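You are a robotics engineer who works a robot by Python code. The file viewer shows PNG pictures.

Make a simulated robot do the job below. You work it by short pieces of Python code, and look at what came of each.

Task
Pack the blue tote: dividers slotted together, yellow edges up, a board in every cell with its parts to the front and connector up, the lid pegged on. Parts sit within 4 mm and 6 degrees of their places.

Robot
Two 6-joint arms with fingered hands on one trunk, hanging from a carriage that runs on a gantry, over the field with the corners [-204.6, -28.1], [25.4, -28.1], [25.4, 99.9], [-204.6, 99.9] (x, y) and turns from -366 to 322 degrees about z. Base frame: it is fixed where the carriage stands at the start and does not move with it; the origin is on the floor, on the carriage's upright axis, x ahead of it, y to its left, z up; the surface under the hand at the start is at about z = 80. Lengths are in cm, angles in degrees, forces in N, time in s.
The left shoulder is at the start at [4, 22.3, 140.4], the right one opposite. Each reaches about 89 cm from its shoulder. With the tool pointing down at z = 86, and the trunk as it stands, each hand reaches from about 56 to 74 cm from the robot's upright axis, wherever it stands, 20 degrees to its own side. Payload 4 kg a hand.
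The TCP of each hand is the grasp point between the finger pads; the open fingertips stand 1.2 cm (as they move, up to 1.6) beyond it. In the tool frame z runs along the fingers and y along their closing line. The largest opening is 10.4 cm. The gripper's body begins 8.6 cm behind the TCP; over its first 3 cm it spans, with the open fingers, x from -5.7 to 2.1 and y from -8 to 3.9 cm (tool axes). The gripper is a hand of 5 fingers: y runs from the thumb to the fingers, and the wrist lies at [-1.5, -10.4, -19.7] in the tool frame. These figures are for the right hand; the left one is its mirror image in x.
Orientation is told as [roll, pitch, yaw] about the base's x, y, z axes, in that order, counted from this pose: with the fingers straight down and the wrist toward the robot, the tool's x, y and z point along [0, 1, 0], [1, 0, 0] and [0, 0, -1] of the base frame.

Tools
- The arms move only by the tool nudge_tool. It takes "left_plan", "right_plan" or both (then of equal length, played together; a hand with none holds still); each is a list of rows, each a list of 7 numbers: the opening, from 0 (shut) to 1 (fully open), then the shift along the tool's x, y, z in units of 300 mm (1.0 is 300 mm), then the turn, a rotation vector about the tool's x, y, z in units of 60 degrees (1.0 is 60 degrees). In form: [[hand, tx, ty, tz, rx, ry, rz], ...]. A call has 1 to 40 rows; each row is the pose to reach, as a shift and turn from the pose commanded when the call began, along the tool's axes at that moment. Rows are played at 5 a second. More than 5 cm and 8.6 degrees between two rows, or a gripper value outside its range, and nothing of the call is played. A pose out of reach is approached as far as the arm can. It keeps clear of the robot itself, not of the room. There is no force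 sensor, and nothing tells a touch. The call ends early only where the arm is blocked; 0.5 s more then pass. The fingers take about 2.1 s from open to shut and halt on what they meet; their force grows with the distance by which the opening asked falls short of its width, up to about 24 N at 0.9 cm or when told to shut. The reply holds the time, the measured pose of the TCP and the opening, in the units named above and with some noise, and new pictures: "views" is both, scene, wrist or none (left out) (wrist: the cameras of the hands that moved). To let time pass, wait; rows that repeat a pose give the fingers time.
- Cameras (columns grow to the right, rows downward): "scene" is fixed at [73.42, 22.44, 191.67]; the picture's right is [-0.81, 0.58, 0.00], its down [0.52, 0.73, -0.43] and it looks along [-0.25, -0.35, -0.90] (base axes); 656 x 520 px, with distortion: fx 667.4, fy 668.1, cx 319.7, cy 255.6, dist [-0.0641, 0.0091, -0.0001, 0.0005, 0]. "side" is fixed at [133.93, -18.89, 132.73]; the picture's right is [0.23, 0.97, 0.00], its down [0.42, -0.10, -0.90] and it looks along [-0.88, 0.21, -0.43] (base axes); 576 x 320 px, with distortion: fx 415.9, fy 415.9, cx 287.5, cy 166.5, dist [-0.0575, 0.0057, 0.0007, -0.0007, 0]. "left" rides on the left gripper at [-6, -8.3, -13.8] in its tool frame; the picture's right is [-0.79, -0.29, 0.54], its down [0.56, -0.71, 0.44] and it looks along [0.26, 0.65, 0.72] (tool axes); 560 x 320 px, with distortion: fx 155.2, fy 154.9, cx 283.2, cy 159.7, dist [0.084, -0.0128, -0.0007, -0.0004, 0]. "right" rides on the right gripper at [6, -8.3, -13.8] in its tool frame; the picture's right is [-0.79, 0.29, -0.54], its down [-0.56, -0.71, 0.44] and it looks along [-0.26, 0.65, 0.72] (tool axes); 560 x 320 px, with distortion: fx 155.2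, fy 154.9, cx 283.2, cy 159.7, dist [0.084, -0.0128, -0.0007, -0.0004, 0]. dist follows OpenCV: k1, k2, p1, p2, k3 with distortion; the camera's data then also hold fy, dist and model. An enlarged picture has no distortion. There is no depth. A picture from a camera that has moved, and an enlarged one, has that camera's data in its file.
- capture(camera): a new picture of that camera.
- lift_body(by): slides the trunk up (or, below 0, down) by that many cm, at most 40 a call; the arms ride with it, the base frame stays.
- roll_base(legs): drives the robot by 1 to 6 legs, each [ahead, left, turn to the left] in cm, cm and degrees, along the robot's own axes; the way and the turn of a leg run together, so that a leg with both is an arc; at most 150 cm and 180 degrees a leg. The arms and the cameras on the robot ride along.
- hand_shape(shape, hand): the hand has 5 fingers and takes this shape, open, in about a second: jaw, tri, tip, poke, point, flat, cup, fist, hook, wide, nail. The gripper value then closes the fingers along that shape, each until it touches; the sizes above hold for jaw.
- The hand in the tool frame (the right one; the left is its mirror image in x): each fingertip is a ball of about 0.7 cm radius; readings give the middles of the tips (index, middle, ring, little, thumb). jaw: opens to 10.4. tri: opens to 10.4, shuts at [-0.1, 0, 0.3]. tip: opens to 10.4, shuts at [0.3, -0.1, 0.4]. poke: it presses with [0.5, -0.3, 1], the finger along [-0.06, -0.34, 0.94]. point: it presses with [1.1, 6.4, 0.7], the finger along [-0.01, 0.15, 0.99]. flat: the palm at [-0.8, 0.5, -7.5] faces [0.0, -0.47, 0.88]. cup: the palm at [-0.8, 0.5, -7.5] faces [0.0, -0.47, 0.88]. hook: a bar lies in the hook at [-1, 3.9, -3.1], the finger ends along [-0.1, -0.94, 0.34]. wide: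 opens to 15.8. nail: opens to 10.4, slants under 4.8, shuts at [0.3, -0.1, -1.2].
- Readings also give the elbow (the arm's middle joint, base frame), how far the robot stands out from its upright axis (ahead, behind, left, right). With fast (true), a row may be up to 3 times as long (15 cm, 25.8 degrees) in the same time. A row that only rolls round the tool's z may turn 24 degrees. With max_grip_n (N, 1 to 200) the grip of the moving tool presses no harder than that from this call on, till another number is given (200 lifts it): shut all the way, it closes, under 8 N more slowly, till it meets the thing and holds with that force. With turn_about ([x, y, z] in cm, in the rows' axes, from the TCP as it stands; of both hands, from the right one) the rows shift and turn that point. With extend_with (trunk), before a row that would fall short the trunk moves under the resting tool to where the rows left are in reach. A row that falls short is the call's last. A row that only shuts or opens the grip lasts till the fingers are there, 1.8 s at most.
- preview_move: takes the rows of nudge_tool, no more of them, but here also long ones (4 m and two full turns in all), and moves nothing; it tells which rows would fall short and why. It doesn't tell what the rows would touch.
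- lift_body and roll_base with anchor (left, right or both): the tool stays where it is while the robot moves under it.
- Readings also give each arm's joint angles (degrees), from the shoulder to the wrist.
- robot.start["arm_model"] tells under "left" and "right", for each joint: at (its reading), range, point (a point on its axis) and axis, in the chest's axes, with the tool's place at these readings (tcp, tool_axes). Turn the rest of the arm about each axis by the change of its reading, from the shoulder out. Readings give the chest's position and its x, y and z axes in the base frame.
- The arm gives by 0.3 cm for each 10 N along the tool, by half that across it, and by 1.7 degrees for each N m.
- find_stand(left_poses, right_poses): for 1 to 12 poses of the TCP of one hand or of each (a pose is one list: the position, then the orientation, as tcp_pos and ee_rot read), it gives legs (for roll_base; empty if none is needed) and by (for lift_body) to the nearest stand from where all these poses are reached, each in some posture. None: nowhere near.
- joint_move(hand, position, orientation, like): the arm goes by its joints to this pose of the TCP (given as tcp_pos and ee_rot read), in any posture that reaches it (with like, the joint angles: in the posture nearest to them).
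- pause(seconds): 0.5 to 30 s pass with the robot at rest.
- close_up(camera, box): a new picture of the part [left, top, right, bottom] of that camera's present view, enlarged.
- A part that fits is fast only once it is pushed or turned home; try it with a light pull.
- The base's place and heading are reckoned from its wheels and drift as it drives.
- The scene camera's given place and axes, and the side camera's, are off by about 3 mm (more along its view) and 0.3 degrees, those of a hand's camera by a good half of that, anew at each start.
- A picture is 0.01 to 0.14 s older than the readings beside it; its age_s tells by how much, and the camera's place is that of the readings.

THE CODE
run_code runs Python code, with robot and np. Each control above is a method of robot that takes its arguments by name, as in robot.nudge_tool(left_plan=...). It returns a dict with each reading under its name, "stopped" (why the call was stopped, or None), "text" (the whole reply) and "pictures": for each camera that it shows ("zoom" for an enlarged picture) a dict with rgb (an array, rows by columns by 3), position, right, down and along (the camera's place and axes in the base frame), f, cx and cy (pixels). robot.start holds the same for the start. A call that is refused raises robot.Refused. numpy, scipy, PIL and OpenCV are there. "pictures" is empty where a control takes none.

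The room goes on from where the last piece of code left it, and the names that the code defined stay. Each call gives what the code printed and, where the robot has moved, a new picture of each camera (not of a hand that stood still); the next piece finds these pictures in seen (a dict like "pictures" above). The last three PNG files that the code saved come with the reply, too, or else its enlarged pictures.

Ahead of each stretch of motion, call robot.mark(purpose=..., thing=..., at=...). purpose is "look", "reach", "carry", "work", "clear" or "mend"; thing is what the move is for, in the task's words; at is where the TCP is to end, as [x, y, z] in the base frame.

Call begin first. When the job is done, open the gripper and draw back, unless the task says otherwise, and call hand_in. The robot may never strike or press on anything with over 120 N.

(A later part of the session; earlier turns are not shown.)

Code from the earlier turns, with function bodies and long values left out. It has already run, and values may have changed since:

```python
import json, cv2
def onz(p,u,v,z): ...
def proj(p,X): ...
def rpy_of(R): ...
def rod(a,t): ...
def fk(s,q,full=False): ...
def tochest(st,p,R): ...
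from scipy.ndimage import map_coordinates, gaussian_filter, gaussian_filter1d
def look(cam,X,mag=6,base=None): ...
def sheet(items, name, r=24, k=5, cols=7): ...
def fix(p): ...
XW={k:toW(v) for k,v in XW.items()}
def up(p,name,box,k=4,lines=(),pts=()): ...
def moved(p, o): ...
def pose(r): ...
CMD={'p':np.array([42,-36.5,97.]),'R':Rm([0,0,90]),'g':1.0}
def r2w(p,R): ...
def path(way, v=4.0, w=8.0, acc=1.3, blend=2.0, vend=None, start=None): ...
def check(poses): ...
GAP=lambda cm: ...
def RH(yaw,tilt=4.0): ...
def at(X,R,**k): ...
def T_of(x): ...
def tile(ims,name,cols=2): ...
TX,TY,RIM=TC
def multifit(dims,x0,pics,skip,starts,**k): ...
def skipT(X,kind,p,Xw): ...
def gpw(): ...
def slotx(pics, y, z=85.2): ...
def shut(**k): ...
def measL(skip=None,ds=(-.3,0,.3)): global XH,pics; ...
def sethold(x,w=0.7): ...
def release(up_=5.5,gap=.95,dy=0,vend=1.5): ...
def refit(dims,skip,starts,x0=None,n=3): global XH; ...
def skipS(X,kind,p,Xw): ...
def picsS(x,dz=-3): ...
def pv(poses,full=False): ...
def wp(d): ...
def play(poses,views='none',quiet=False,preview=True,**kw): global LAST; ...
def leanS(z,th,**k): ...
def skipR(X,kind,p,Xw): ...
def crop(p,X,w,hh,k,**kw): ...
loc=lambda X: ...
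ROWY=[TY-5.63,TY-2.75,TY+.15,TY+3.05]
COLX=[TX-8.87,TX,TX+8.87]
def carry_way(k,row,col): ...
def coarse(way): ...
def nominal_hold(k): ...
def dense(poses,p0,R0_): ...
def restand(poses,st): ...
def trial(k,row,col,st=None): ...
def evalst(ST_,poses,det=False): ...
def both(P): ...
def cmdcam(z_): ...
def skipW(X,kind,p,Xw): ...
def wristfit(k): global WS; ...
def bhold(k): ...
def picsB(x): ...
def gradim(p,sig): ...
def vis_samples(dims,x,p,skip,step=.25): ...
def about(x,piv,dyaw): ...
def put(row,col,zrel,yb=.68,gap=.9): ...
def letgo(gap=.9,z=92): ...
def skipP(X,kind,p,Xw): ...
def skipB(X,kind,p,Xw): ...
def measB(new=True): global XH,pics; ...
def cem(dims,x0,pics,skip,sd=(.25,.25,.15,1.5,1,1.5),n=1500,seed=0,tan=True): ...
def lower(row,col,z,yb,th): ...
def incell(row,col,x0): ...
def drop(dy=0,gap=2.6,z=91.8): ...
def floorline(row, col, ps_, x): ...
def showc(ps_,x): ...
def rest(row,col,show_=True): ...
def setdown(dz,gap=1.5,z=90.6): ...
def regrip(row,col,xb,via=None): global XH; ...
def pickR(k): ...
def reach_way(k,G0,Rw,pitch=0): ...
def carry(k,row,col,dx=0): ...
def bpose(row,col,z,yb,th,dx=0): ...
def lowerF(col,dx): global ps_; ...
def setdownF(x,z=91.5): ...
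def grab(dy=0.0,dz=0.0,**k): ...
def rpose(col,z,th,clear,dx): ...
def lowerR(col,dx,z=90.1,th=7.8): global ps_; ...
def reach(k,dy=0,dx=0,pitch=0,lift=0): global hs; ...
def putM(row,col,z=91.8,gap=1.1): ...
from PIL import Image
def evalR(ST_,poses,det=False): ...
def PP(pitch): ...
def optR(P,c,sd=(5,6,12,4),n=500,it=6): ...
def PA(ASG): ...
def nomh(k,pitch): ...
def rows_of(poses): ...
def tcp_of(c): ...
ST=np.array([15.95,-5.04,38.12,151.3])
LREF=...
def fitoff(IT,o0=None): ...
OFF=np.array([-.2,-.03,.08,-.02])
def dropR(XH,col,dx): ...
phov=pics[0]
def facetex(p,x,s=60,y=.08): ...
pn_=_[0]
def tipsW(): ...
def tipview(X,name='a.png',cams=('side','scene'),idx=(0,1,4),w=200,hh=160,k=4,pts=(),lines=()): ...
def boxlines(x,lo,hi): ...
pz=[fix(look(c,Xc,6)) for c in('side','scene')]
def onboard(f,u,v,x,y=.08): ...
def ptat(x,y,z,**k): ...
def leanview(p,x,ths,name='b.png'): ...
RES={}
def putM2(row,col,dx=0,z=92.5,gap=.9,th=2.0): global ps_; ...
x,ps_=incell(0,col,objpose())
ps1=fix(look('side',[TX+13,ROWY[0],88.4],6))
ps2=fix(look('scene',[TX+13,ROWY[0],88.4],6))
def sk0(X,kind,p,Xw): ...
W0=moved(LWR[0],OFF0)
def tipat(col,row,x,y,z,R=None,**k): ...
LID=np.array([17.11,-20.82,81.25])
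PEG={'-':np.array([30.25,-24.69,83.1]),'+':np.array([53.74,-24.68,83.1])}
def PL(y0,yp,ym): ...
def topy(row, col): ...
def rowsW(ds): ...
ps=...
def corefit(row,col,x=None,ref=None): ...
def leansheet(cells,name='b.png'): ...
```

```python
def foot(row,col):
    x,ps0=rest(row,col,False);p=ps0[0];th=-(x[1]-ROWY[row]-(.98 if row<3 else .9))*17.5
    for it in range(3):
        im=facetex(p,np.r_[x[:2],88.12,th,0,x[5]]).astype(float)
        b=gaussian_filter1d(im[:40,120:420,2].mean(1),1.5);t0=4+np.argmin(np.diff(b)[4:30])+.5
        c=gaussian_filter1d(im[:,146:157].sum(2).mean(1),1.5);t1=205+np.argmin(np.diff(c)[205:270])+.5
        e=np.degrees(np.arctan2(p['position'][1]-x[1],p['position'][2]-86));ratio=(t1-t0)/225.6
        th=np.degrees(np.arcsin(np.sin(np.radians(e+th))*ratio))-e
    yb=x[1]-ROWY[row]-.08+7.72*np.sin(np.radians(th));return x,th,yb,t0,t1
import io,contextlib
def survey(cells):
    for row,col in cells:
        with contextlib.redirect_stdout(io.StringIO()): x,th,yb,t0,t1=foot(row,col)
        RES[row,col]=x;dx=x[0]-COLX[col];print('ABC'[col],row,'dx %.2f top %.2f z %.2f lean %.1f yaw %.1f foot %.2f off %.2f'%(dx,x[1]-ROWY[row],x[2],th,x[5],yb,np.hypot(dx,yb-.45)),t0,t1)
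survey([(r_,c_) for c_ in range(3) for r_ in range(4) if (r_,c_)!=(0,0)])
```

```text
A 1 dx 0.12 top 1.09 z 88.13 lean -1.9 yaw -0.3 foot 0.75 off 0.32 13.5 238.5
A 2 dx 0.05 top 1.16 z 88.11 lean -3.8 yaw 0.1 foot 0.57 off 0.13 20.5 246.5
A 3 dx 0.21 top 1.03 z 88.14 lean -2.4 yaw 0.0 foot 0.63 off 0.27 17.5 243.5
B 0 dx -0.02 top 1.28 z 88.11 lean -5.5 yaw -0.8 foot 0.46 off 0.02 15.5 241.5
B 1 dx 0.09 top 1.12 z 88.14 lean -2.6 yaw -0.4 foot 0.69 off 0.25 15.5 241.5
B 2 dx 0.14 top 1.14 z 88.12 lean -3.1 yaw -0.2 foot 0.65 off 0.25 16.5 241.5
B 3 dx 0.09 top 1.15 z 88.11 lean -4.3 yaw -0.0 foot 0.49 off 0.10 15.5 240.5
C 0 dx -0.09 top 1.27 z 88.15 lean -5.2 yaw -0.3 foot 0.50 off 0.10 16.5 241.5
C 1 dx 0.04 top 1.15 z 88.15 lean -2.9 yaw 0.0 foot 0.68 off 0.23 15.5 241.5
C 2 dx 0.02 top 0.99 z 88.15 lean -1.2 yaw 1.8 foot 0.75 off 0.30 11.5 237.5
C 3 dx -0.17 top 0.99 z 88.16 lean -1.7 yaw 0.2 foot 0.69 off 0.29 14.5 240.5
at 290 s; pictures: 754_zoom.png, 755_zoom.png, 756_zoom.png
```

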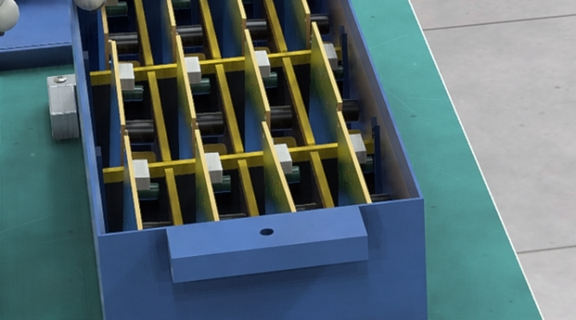

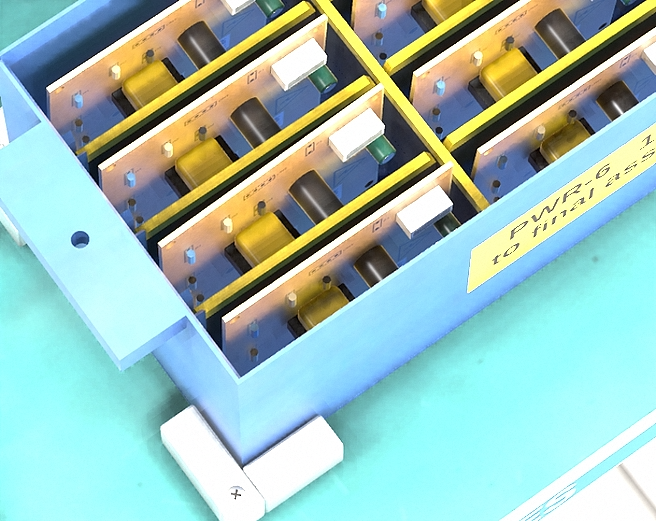

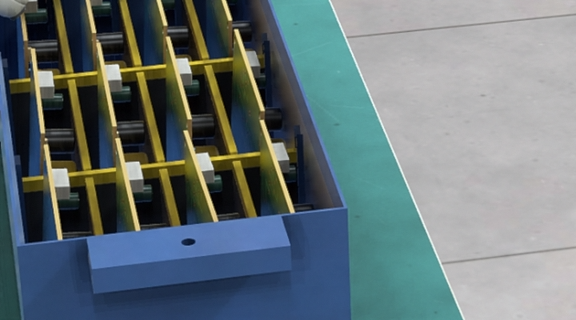

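```python
def edgeview(row,col,ths=(-4,-6)):
    x=RES[row,col];t,R=T_of(np.r_[x[:2],88.12,0,0,x[5]]);X0_=t+R@[-3.91,-.08,0]
    ims_=[np.asarray(fix(look('side',X0_-[0,0,3],6))['rgb'],np.float32) for i in range(6)];p=fix(look('side',X0_-[0,0,3],6));p['rgb']=np.clip(np.mean(ims_,0)*2.2,0,255)
    gy,gz=np.meshgrid(np.arange(-1.5,.8,1/150),np.arange(.5,-6.5,-1/100));uv=proj(p,np.stack([gy*0+X0_[0],gy+X0_[1],gz+X0_[2]],-1).reshape(-1,3)).reshape(*gy.shape,2).astype(np.float32)
    im=cv2.remap(p['rgb'].astype(np.uint8),uv[...,0],uv[...,1],cv2.INTER_CUBIC);raw=im.copy()
    for th in ths:
        for z in np.arange(0,6.4,.5): cv2.circle(im,(int(round((1.5+z*np.tan(np.radians(th)))*150)),int((.5+z)*100)),2,(255,0,0),-1)
    return im,raw
ev=[edgeview(0,1),edgeview(0,2),edgeview(1,1,(-2,-4)),edgeview(1,2,(-2,-4))];tile([e[0] for e in ev],'a.png',4)
IT2=[]
for k in('h+','h-','c++','c+-','c-+'):
    for c in('scene','side'):
        p=fix(look(c,XW[k],6));u,v=proj(p,XW[k])[0];IT2.append((p,u,v,k+c))
sheet(IT2,'b.png',r=16,k=8,cols=5)
```

```text
at 290 s; pictures: a.png, b.png
```

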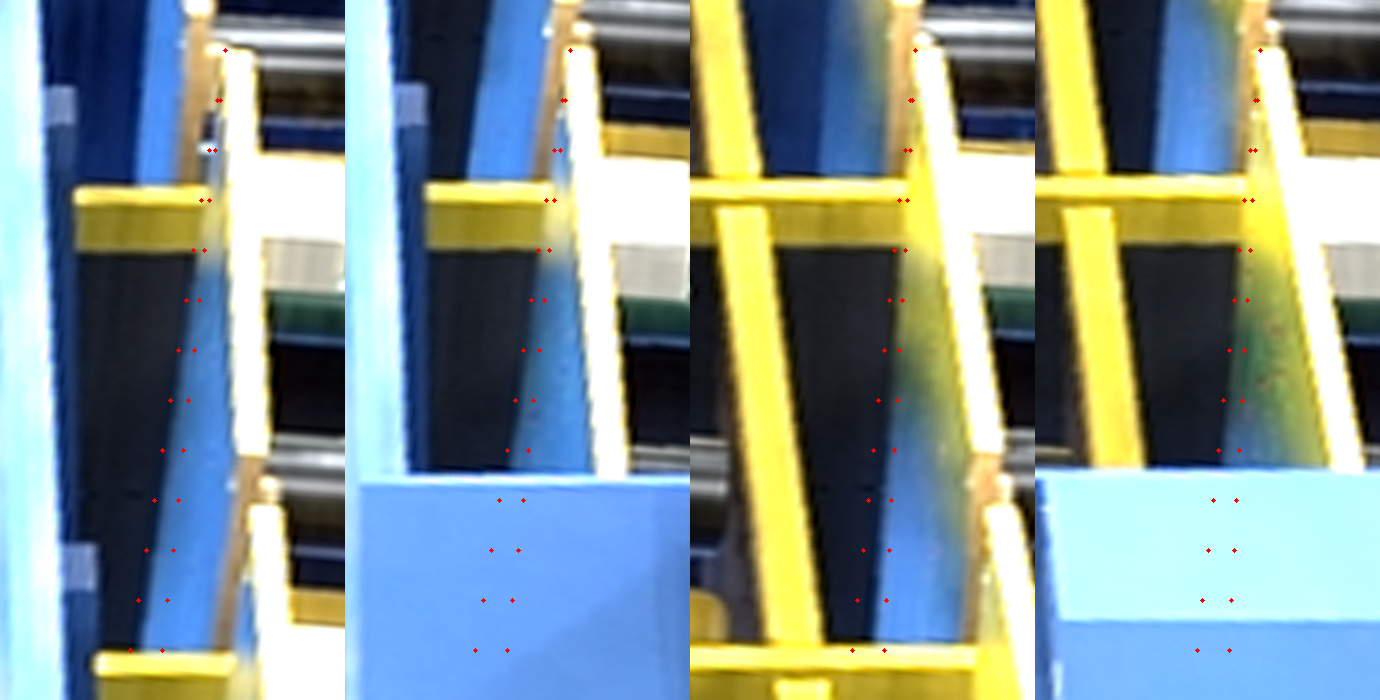

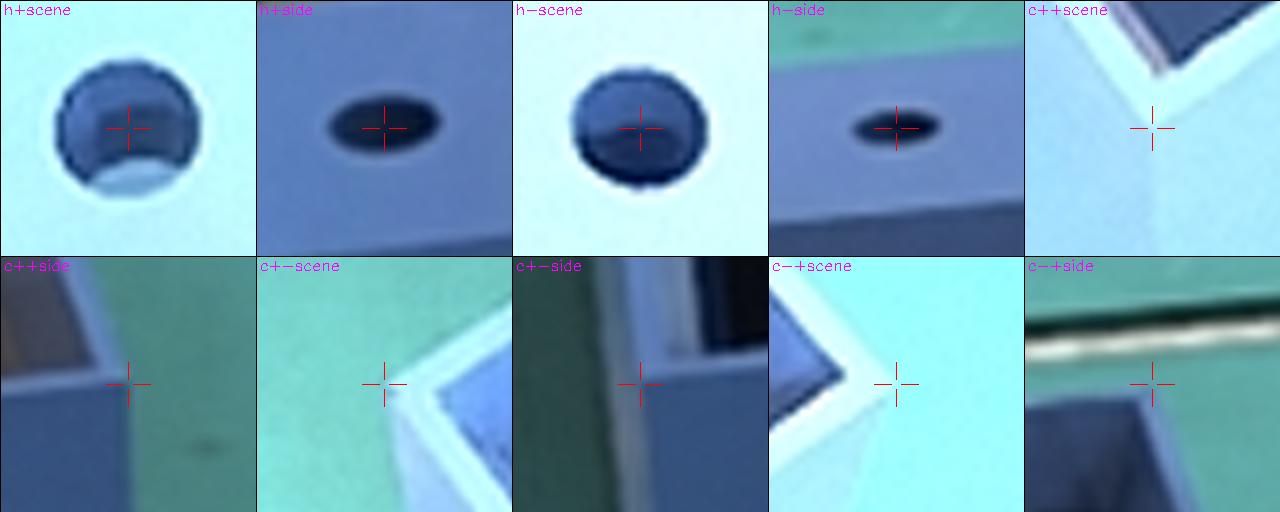

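```python
for i in range(2): print(topy(1,0),topy(1,1),topy(2,1),topy(0,1),topy(0,2))
def divy(j,p):
    im=np.asarray(p['rgb'],np.float32);out=[]
    for xx in(-11.5,-6.5,-2,2,6,11):
        ys=np.arange(-.4,.4,.004);P_=np.stack([ys*0+TX+xx,ys+TY+(j-1)*2.9,ys*0+86.46],1);uv=proj(p,P_).astype(np.float32)
        if uv.min()<2 or uv[:,0].max()>im.shape[1]-2 or uv[:,1].max()>im.shape[0]-2: continue
        v=cv2.remap(im,uv[None,:,0],uv[None,:,1],cv2.INTER_CUBIC)[0];s=gaussian_filter1d(v[:,0]+v[:,1],4);out.append(round(float(ys[np.argmax(np.diff(s))]),3))
    return out
for j in range(3): print(j,[divy(j,fix(look('scene',[TX+xx,TY+(j-1)*2.9,86.46],6))) for xx in(-8,0,8)])
print('then',[divy(j,phov) for j in range(3)],[divy(j,pn_) for j in range(3)],[divy(j,pz[1]) for j in range(3)],[divy(j,ps_[0]) for j in range(3)])
```

```text
[1.08, 1.08, 1.1, 1.11] [1.11, 1.12, 1.14, 1.15] [1.13, 1.13, 1.13, 1.13] [1.25, 1.26, 1.33, 1.33] [1.27, 1.27, 1.27, 1.27]
[1.08, 1.08, 1.1, 1.11] [1.11, 1.12, 1.14, 1.15] [1.13, 1.13, 1.13, 1.13] [1.24, 1.25, 1.32, 1.33] [1.27, 1.27, 1.27, 1.27]
0 [[-0.068, -0.064, -0.072, -0.068], [-0.064, -0.064, -0.064, -0.068, -0.064], [-0.076, -0.068, -0.072, -0.072]]
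1 [[-0.092, -0.096, -0.1, -0.096], [-0.088, -0.084, -0.088, -0.092, -0.088], [-0.088, -0.092, -0.084, -0.088]]
2 [[-0.1, -0.096, -0.108, -0.1], [-0.1, -0.108, -0.108, -0.104, -0.104], [-0.108, -0.1, -0.1, -0.1]]
then [[-0.08, -0.092, -0.084], [-0.1, -0.096], []] [[-0.088, -0.092, -0.092, -0.096], [-0.1, -0.096, -0.1, -0.112], [-0.116, -0.116]] [[-0.084, -0.088, -0.084], [-0.104, -0.104, -0.1, -0.104, -0.112], [-0.108, -0.112, -0.12, -0.116, -0.12]] [[-0.076, -0.08, -0.076], [-0.092, -0.084], [-0.1]]
at 290 s; pictures: 811_zoom.png, 812_zoom.png, 813_zoom.png
```

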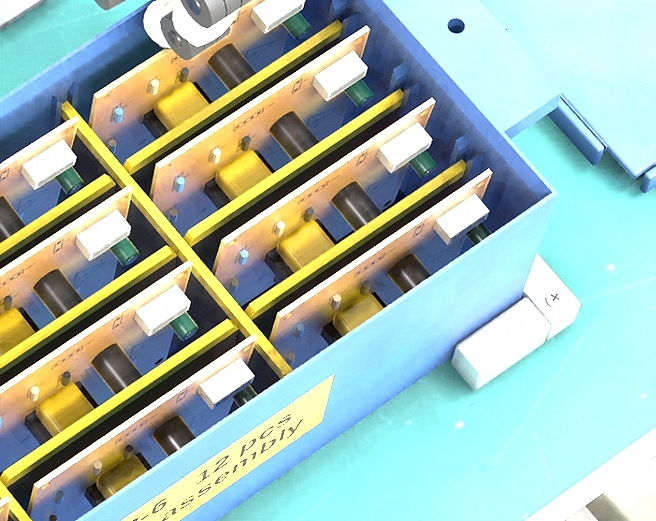

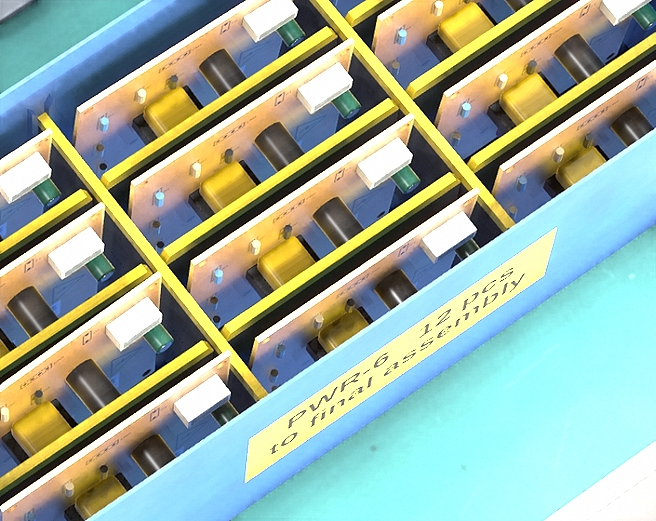

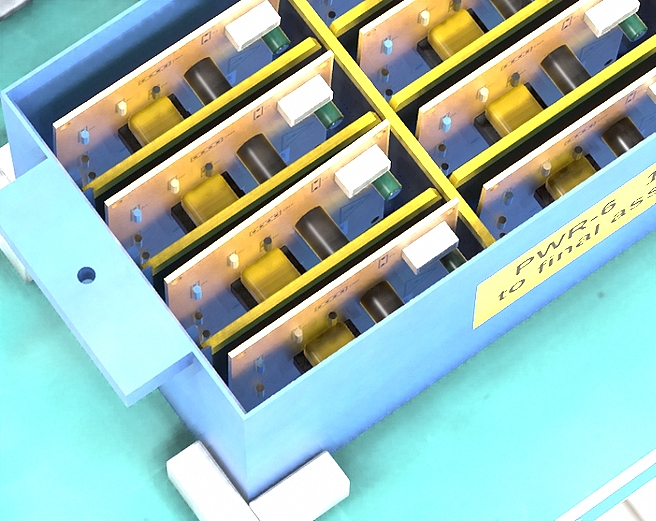

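```python
def shift(a,b,X,r=22):
    u,v=proj(a,np.array(X,float))[0].astype(int);A=cv2.cvtColor(np.asarray(a['rgb'],np.float32),cv2.COLOR_RGB2GRAY);B=cv2.cvtColor(np.asarray(b['rgb'],np.float32),cv2.COLOR_RGB2GRAY)
    A=cv2.GaussianBlur(A,(0,0),1)[v-r:v+r,u-r:u+r];B=cv2.GaussianBlur(B,(0,0),1)[v-r:v+r,u-r:u+r];Wm=np.eye(2,3,dtype=np.float32)
    try: cc,Wm=cv2.findTransformECC(A,B,Wm,cv2.MOTION_TRANSLATION,(3,100,1e-6),None,1)
    except Exception as e: return None
    P0=onz(a,u,v,X[2]);P1=onz(a,u+Wm[0,2],v+Wm[1,2],X[2]);return np.round(P1-P0,3)[:2].tolist(),round(cc,3)
n1=fix(look('side',[TX+13,ROWY[0],88.4],6));n2=fix(look('scene',[TX+13,ROWY[0],88.4],6))
for X in(XW['h+'],XW['f+-'],XW['c+-'],XW['c++'],XW['s+-']): print(np.round(X,1),shift(ps1,n1,X),shift(ps2,n2,X))
Image.fromarray(np.hstack([ps1['rgb'],n1['rgb']])).save('a.png')
```

```text
[ 56.5 -12.2  88.6] ([-0.006, 0.007], 0.991) ([-0.001, 0.008], 0.978)
[ 57.6 -15.7  88.6] ([-0.004, 0.001], 0.998) ([0.0, -0.0], 0.997)
[ 55.4 -18.1  88.6] ([-0.001, 0.008], 0.988) ([-0.015, 0.013], 0.962)
[55.4 -6.3 88.6] None None
[ 56.1 -18.8  81.7] None ([-0.001, 0.0], 0.999)
at 290 s; pictures: a.png
```

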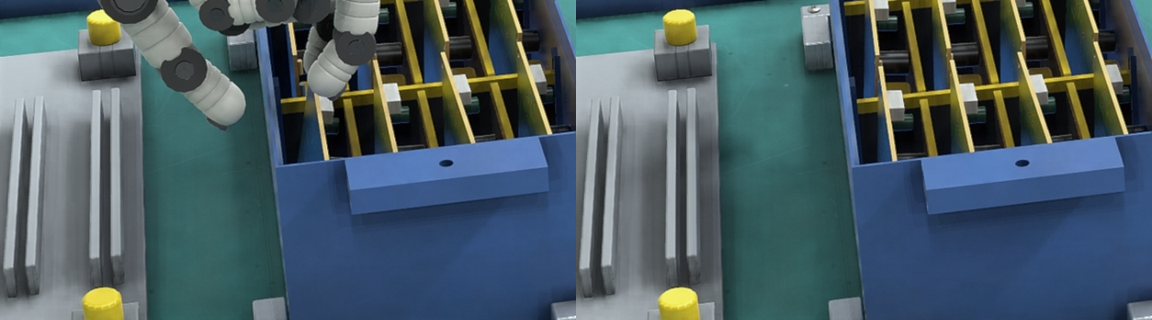

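```python
def clearE(S_,P):
    m,q=evalR(np.array([S_]),P,True);Rz=rod([0,0,1],np.radians(S_[2]));out=[]
    for qq in q:
        J=np.array([Rz@a+np.array(S_)[[0,1,3]] for a in fk('right',qq[0],True)[2]]);pts=np.r_[J[1:],[(J[2]+J[4])/2]]
        d=np.linalg.norm(np.maximum(np.maximum([-50,-60,80]-pts,pts-[-8,-36,112]),0),axis=1).min();out.append((d,pts[:,1].min()))
    return np.min(out,0).round(1),m.min().round(1)
for y0,yp,ym in[(3,20,10),(3,0,0),(3,30,20),(3,40,30)]:
    P=PL(y0,yp,ym)
    for c in([0,12,0,151.3],[-6,-2,25,151.3],[10,14,-12,151.3]):
        s,m=optR(P,c,sd=(6,6,12,0),n=400);print(y0,yp,ym,s,round(m,1),clearE(s,P))
    s,m=optR(P,[-5,10,5,145],sd=(6,6,12,4),n=400);print('   free z',s,round(m,1),clearE(s,P))
```

```text
3 20 10 [  6.29  16.21  -9.69 151.3 ] 11.5 (array([ 17.6, -29.9]), np.float64(11.5))
3 20 10 [-15.84  -6.72  39.35 151.3 ] 13.8 (array([  3.7, -43.7]), np.float64(13.8))
3 20 10 [  9.7   18.94 -13.5  151.3 ] 11.9 (array([ 18.9, -29.9]), np.float64(11.9))
   free z [-12.8    8.16  12.23 141.8 ] 18.4 (array([  5.2, -37.1]), np.float64(18.4))
3 0 0 [  7.26  21.42 -11.66 151.3 ] 11.4 (array([ 18.8, -27. ]), np.float64(11.4))
3 0 0 [-11.19   0.15  34.23 151.3 ] 12.5 (array([  5.4, -40.8]), np.float64(12.5))
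3 0 0 [  6.76  20.96 -11.02 151.3 ] 11.4 (array([ 18.6, -27. ]), np.float64(11.4))
   free z [-22.2   -3.13  32.71 140.07] 20.8 (array([  0. , -48.1]), np.float64(20.8))
3 30 20 [  9.93  16.59 -13.06 151.3 ] 11.6 (array([ 17.6, -31.5]), np.float64(11.6))
3 30 20 [-12.77  -3.17  30.24 151.3 ] 11.8 (array([  5.9, -41.3]), np.float64(11.8))
3 30 20 [  7.76  14.96 -10.62 151.3 ] 11.3 (array([ 16.7, -31.5]), np.float64(11.3))
   free z [ -8.87   8.33   8.19 143.52] 17.5 (array([  5.7, -35.2]), np.float64(17.5))
3 40 30 [  7.29  11.93  -8.89 151.3 ] 10.7 (array([ 15.3, -33. ]), np.float64(10.7))
3 40 30 [-11.44  -3.95  31.12 151.3 ] 12.4 (array([  5.5, -43.4]), np.float64(12.4))
3 40 30 [ 11.21  15.08 -13.45 151.3 ] 11.2 (array([ 17., -33.]), np.float64(11.2))
   free z [ -8.94   5.23  10.81 143.83] 17.4 (array([  4.4, -38.7]), np.float64(17.4))
at 290 s; pictures: none, as the robot has not moved
```

```python
S3=np.array([8.5,16,-11.5,151.3]);P=PL(3,25,15);m,q=evalR(np.array([S3]),P,True)
for w,mm,qq in zip(P,m,q): print(np.round(w[0],1),w[2],mm.round(),qq.round())
way=[at(w[0],w[1]) for w in P];way=[way[1]]+way
ps=restand(coarse(way),S3);print(pv(ps)[:400])
XLID=np.r_[LID,0,0,90.]
def lidlines(x):
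    return boxlines(x,[-4,-.7,0],[4,.7,1.7])+boxlines(x,[-13.45,-5.93,-.3],[13.45,5.93,0])
tile([crop(LREF[1],[17.1,-20.8,82],300,300,2,lines=lidlines(XLID))[0],crop(LREF[6],[17.1,-22.8,82],200,200,3,lines=lidlines(XLID))[0],up(W0,None,(0,0,560,318),2,lines=lidlines(XLID))[:600,:1120]],'a.png',2)
```

```text
[ 17.1 -20.8  82.2] 3 [11.] [[-43.  18.  96.  45. -16. -37.]]
[ 17.1 -20.8  88. ] 3 [13.] [[-50.  21. 108.  30. -18. -19.]]
[ 28 -19  93] 38 [30.] [[-33.  30. 114.  55. -50. -51.]]
[ 42.  -12.2  89.8] 93 [18.] [[   9.    5.   78.   43.  -97. -104.]]
[ 42.  -12.2  93. ] 93 [13.] [[   7.    6.   86.   44. -102. -100.]]
[ 53.7 -24.7  82.5] 25 [14.] [[ 25.  11.  39.  53. -43. -72.]]
[ 53.7 -24.7  92. ] 25 [35.] [[ 13.  14.  73.  42. -58. -49.]]
[ 56.5 -12.2  89.4] 25 [11.] [[ 13.  -2.  71.  25. -53. -46.]]
[ 56.5 -12.2  93. ] 25 [11.] [[ 11.  -3.  79.  23. -60. -43.]]
[ 30.2 -24.7  82.5] 15 [29.] [[-22.  21.  88.  53. -34. -49.]]
[ 30.2 -24.7  92. ] 15 [33.] [[-32.  30. 109.  43. -38. -27.]]
[ 27.4 -12.2  89.4] 15 [22.] [[-36.   5. 112.  27. -42. -37.]]
[ 27.4 -12.2  93. ] 15 [23.] [[-39.   5. 120.  25. -46. -34.]]
every row is in reach
right fingertips at the last pose, as now bent (base frame): [[50.1, -6.7, 92.8], [51.6, -7.3, 92.8], [51.8, -10.6, 98.7], [53.1, -11.6, 99.3], [49.0, -10.5, 92.7]]
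at 290 s; pictures: scene, side
```

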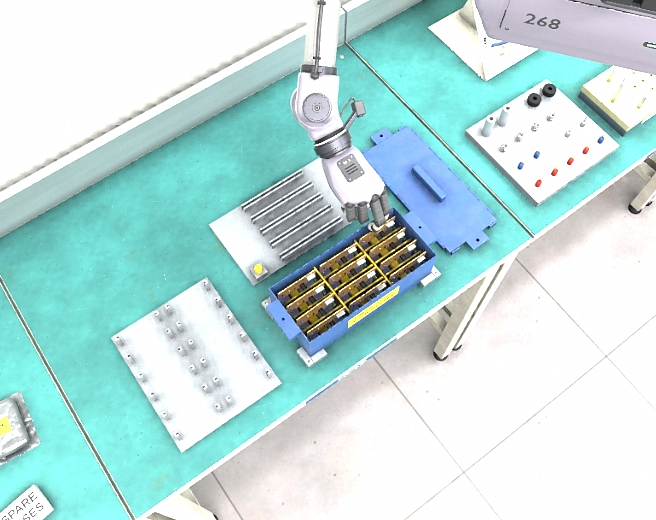

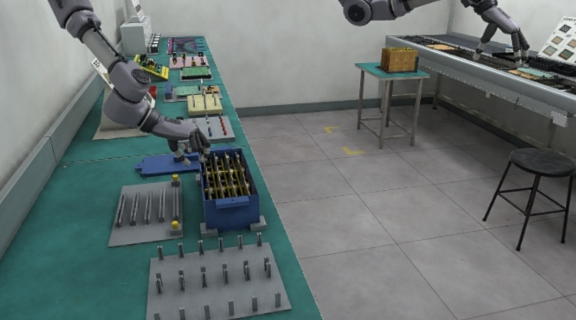

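```python
robot.mark(purpose='clear',thing='board',at=[*tipat(0,0,.1,.55,93.5)['p']])
r=play(rowsW([tipat(0,0,.1,.54,88.95)])+path([tipat(0,0,.1,.54,89.6,v=.8),tipat(0,0,.1,.5,93.5)],v=2.5,blend=.2,start=dict(zip(('p','R','g'),rowsW([tipat(0,0,.1,.54,88.95)])[0]))))
turn=S3[2]-ST[2];d=rod([0,0,1],-np.radians(ST[2]+turn/2))@np.r_[S3[:2]-ST[:2],0];d*=np.radians(turn/2)/np.sin(np.radians(turn/2));print(d,turn)
pc0,Rc0=tochest(ST,CMD['p'],CMD['R']);ST_old=ST.copy();CMD_old=dict(CMD);R_before=r
robot.mark(purpose='reach',thing='lid',at=[*LID[:2],82.5])
r=robot.roll_base(legs=[[float(d[0]),float(d[1]),float(turn)]]);LAST=r;print(r['text'])
tile([crop(LREF[1],[17.1,-20.8,82],300,300,2,lines=lidlines(XLID))[0],crop(LREF[6],[17.1,-22.8,82],200,200,3,lines=lidlines(XLID))[0],up(W0,None,(0,0,560,318),1,lines=lidlines(XLID))],'a.png',3)
```

```text
t 291.9 rows 5 W [ 32.96 -19.19  93.17] err [-0.15  0.05 -0.19] [-0.1  -0.05 -0.39] gap 2.39 q [ -65.   27.  119.   93.  -28. -103.]
[-2.48 22.9   0.  ] -49.62
time: 294.6
left_tcp_pos: [74.33, 46.85, 111.34]
left_ee_rot: [0.0, 0.0, -10.4]
left_finger_gap: 10.39
left_shape: jaw
left_fingertips: [[-1.04, 5.82, 0.32], [1.0, 5.86, 0.4], [3.17, 5.89, 0.01], [5.5, 5.56, -1.89], [-0.02, -5.9, 0.2]]
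left_joint angles: [22.6, 23.3, 0.0, 87.0, 23.6, -72.9, -1.2]
left_elbow: [33.68, 47.62, 123.23]
right_tcp_pos: [9.25, -6.53, 93.06]
right_ee_rot: [-1.8, -15.2, 42.0]
right_finger_gap: 2.39
right_shape: tri
right_fingertips: [[0.64, 1.91, 0.36], [-0.96, 2.05, 0.39], [-2.57, -0.66, -5.59], [-4.22, -1.03, -6.22], [-0.06, -1.96, 0.33]]
right_joint angles: [-64.7, 26.7, 0.0, 118.7, 92.8, -27.5, -102.7]
right_elbow: [-20.56, -17.09, 135.22]
trunk travel left (down, up): [-68.6, 11.4]
robot x, y, heading: [8.41, 16.29, -10.6]
stands out: [66.8, 30.5, 48.7, 44.8]
chest position: [8.28, 15.84, 151.16]
chest axes: [[0.9831, -0.1828, 0.0], [0.1828, 0.9831, 0.0], [0.0, -0.0001, 1.0]]
at 295 s; pictures: scene, right, left, side, a.png
```

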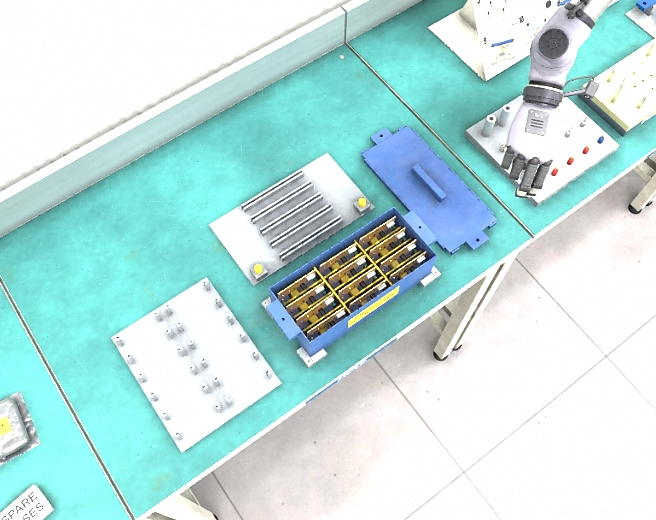

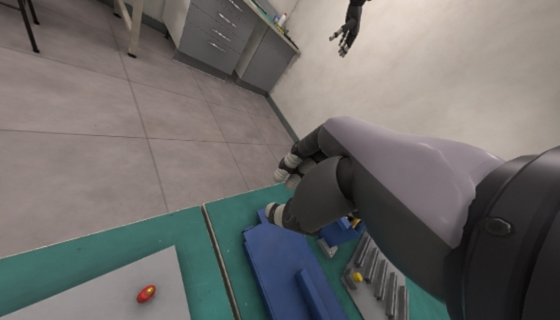

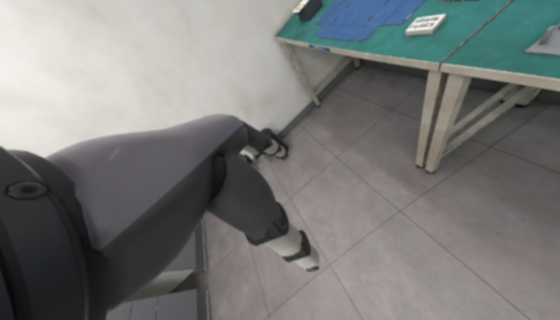

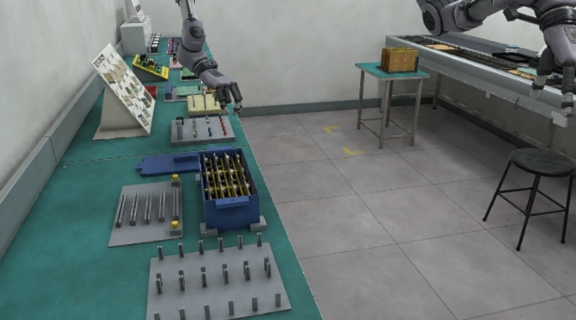

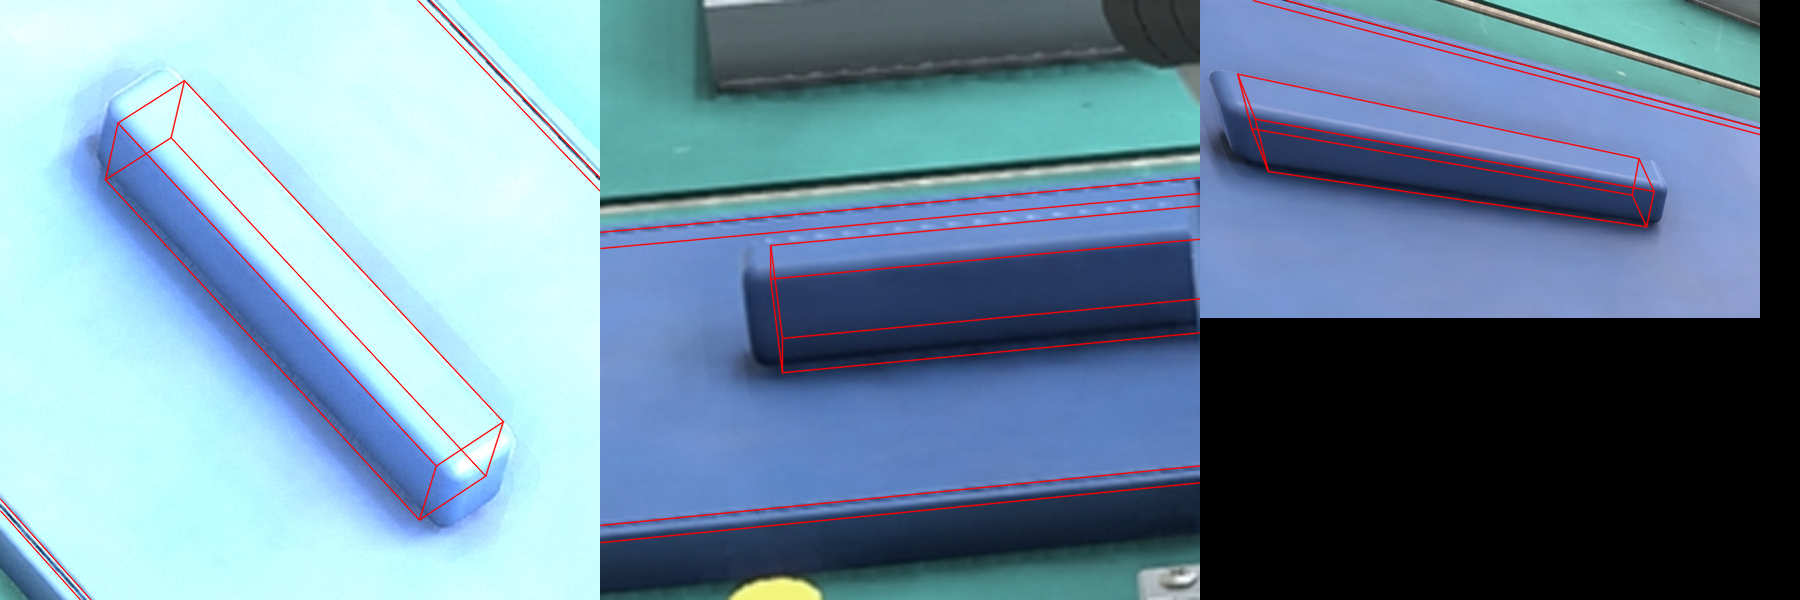

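```python
survey([(r_,c_) for c_ in range(3) for r_ in range(4)])
ST=np.array([8.33,16.05,-10.52,151.3]);Rz=rod([0,0,1],np.radians(ST[2]));pn,Rn=Rz@pc0+ST[[0,1,3]],Rz@Rc0
c=robot.capture(camera='right')['pictures']['right'];pm,Rmn=tcp_of(c);print(pn,rpy_of(Rn),pm,rpy_of(Rmn),pose(LAST)[0])
XW['lh2']=np.array([17.11,-6.27,81.25]);XW['lh1']=np.array([17.11,-35.37,81.25]);XW['peg-']=PEG['-'];XW['peg+']=PEG['+']
XW['lc-+']=np.array([17.11-5.93,-20.82+13.45,81.25]);XW['lt-+']=np.array([17.11-2.05,-20.82+15.6,81.25])
IT=[]
for k in('lh2','lc-+','lt-+','peg-','s--','pl-+','c--','c+-','pl++','peg+'):
    p=look('right',XW[k],5);u,v=proj(moved(p,OFF),XW[k])[0];IT.append((p,k,u,v))
sheet([(p,u,v,k) for p,k,u,v in IT],'b.png',r=48,k=3,cols=5)
z=[np.asarray(fix(look('scene',[TX+xx,TY,87],4))['rgb']) for xx in(6,-6)];tile(z,'a.png',2)
```

```text
A 0 dx 0.22 top 1.18 z 88.16 lean -3.9 yaw -1.1 foot 0.58 off 0.26 13.5 238.5
A 1 dx 0.12 top 1.06 z 88.14 lean -1.8 yaw -0.4 foot 0.73 off 0.31 17.5 243.5
A 2 dx 0.05 top 1.16 z 88.09 lean -3.8 yaw 0.0 foot 0.57 off 0.13 19.5 245.5
A 3 dx 0.21 top 1.02 z 88.14 lean -2.4 yaw -0.0 foot 0.61 off 0.27 18.5 244.5
B 0 dx -0.03 top 1.26 z 88.10 lean -5.4 yaw -0.8 foot 0.45 off 0.03 15.5 241.5
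B 1 dx 0.07 top 1.11 z 88.13 lean -2.6 yaw -0.5 foot 0.68 off 0.25 15.5 241.5
B 2 dx 0.13 top 1.13 z 88.12 lean -3.1 yaw 0.1 foot 0.63 off 0.23 16.5 242.5
B 3 dx 0.09 top 1.14 z 88.09 lean -4.5 yaw 0.0 foot 0.46 off 0.09 18.5 244.5
C 0 dx -0.10 top 1.26 z 88.15 lean -5.1 yaw -0.1 foot 0.49 off 0.10 16.5 242.5
C 1 dx 0.07 top 1.14 z 88.16 lean -2.9 yaw 0.2 foot 0.67 off 0.23 13.5 239.5
C 2 dx 0.02 top 0.97 z 88.16 lean -1.1 yaw 1.7 foot 0.74 off 0.29 12.5 237.5
C 3 dx -0.24 top 0.98 z 88.15 lean -1.6 yaw -0.1 foot 0.68 off 0.34 17.5 243.5
[ 9.16 -6.34 93.28] [ -1.74 -15.3   42.33] [ 9.22 -6.49 93.1 ] [ -1.86 -15.38  41.96] [ 9.25 -6.53 93.06]
at 295 s; pictures: b.png, a.png
```

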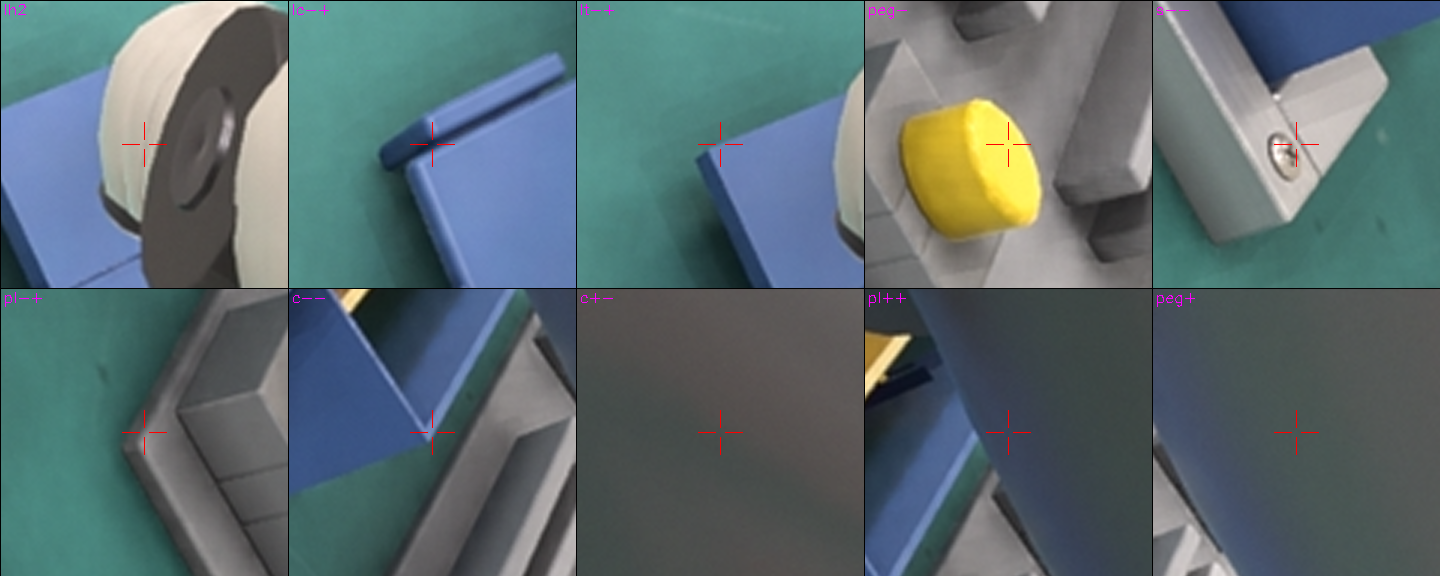

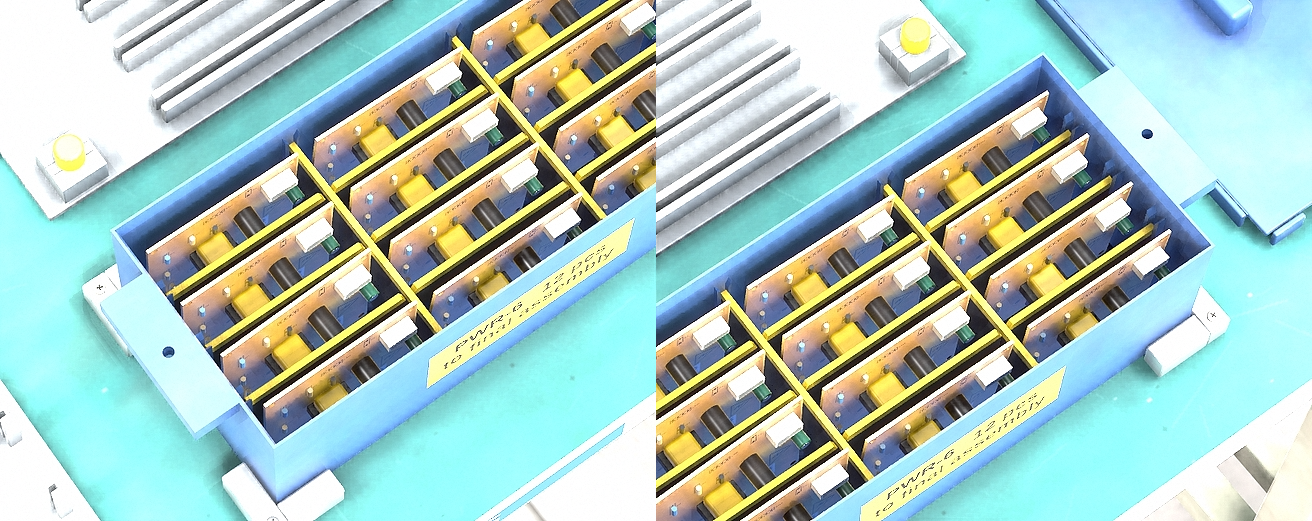

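```python
D_={'lc-+':(-20,19),'lt-+':(-14,6),'peg-':(-5,19),'s--':(-10,13),'c--':(-2,9),'pl-+':(-11,11)}
IT_=[(p,k,u+D_[k][0]/3,v+D_[k][1]/3) for p,k,u,v in IT if k in D_]
o,e=fitoff(IT_);print(o,e)
# the same from the fixed cameras: fingertips
OFF=o.copy();CMD.update(p=pm+np.array([0,0,.1]),R=rod([0,0,1],np.radians(-.1))@Rn)
fv=tipview(r2w(CMD['p'],CMD['R'])[0],w=260,hh=220,k=3)
```

```text
[ 0.05 -0.    0.12 -0.03] [[-0.1  -1.43]
 [-0.72  1.48]
 [-0.1  -1.59]
 [ 0.86 -0.29]
 [ 1.37  1.21]
 [-1.14  0.83]]
side px/cm 56.66549610622543
scene px/cm 96.45864358435178
at 295 s; pictures: a.png
```

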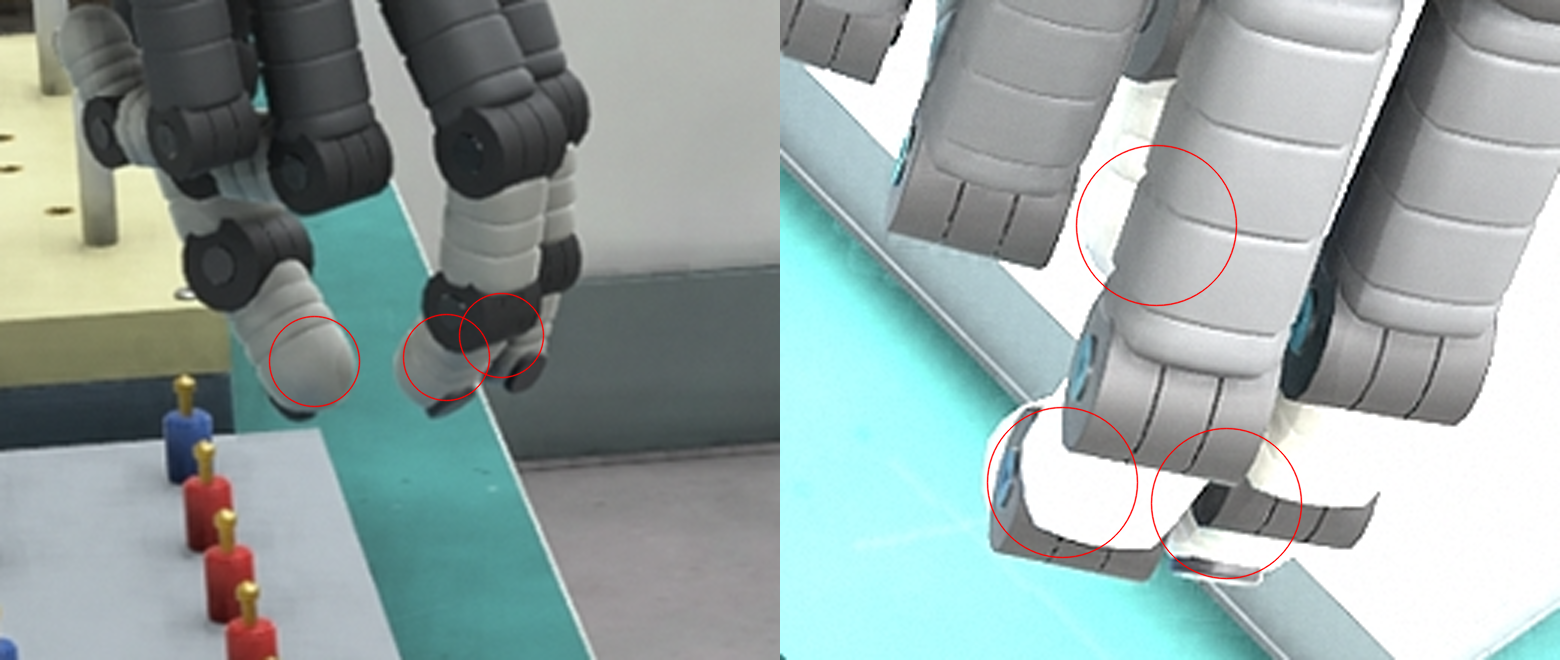

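```python
RL=RH(2.5,2.5);GL=np.array([17.11,-20.82,82.42])
robot.mark(purpose='reach',thing='lid',at=[*GL])
way=[at(GL+[-.6,1.5,6],RH(6,3),g=GAP(3.0)),at(GL+[0,0,2.6],RL),at(GL,RL,v=1.0)]
ps=path(way,v=4,blend=1.2);print(len(ps),check(ps));r=play(ps)
print(tipsW()-LID,r['right_fingertips'])
def lidlines(x):
    return boxlines(x,[-4.5,-.7,0],[4.5,.7,1.8])
fv=tipview(GL,w=200,hh=180,k=3,cams=('side','scene','right'),lines=lidlines(XLID))
```

```text
11 (1.7, 0, [-64.0, 28.0, 119.0, 92.0, -26.0, -100.0])
t 297.2 rows 11 W [ 16.72 -20.73  82.78] err [-0.43  0.09  0.  ] [-0.1  -0.1  -0.24] gap 2.78 q [-44.  18.  96.  44. -14. -35.]
[[ 2.28  0.82  1.28]
 [ 2.23 -0.84  1.25]
 [-0.76 -2.61  7.08]
 [-1.08 -4.27  7.69]
 [-2.11 -0.04  1.08]] [[0.72, 2.27, 0.34], [-0.94, 2.14, 0.37], [-2.57, -0.66, -5.59], [-4.22, -1.03, -6.22], [0.05, -2.16, 0.35]]
side px/cm 58.27863129149979
scene px/cm 91.32199880876051
right px/cm 107.57106366053097
at 297 s; pictures: scene, right, side, a.png
```

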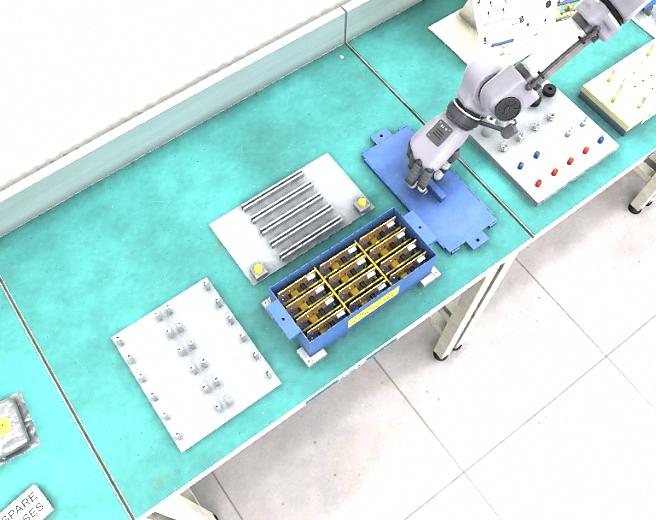

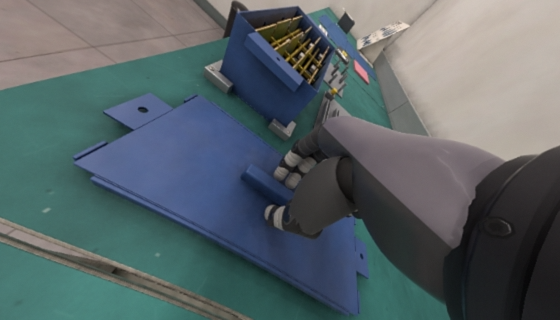

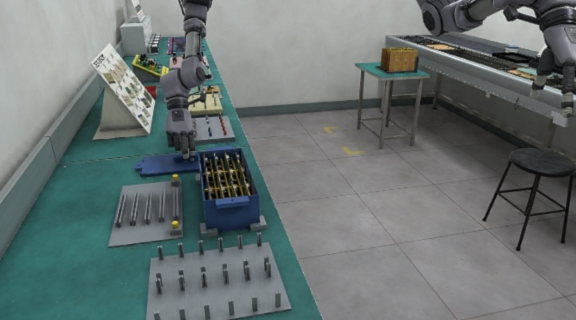

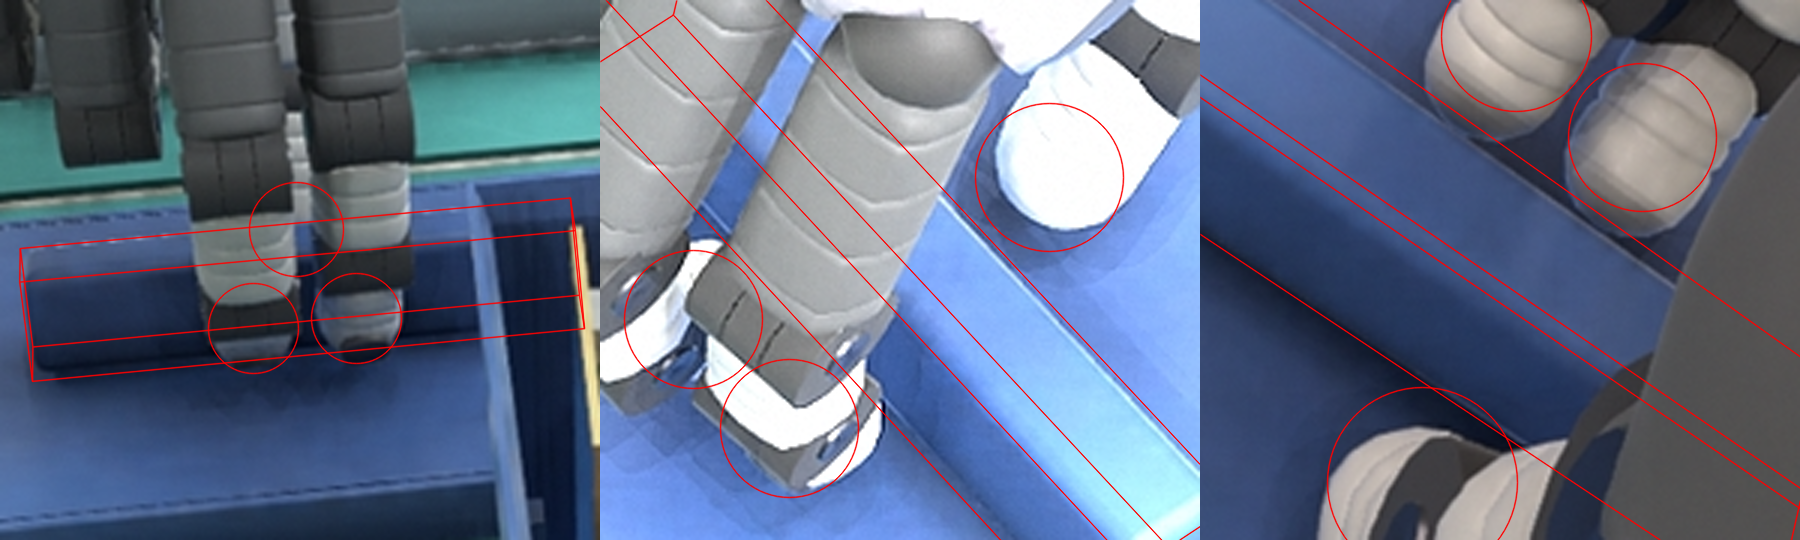

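```python
G1=GL+[.3,0,-.1]
r=play(rowsW([at(G1,RL,g=GAP(2.3)),at(G1,RL,g=0.0)]),max_grip_n=20)
print(r['right_fingertips'],r['right_finger_gap'])
def lidfit(x0,name='b.png',side=True):
    t,R=T_of(np.array(x0,float));IT=[]
    for s in(1,-1):
        for c in('scene','side'):
            X=t+R@[s*14.55,0,0];p=fix(look(c,X,6));IT.append((p,s,*proj(p,X)[0]))
    return IT
ITL=lidfit(XLID);sheet([(p,u,v,p['cam']+str(s)) for p,s,u,v in ITL],'b.png',r=32,k=5,cols=4)
fv=tipview(GL,w=200,hh=180,k=3,cams=('side','scene','right'),lines=lidlines(XLID))
```

```text
t 299.3 rows 2 W [ 17.28 -20.78  82.62] err [-0.17  0.04 -0.06] [-0.09 -0.2  -0.14] gap 0.98 q [-43.  18.  96.  44. -15. -35.]
[[0.62, 1.23, 0.42], [-0.88, 1.05, 0.37], [-2.68, -0.62, -6.34], [-4.23, -0.92, -6.71], [-0.08, -1.26, 0.18]] 0.98
side px/cm 58.27863129149979
scene px/cm 91.32199880876051
right px/cm 108.82801614995181
at 299 s; pictures: scene, right, side, b.png, a.png
```

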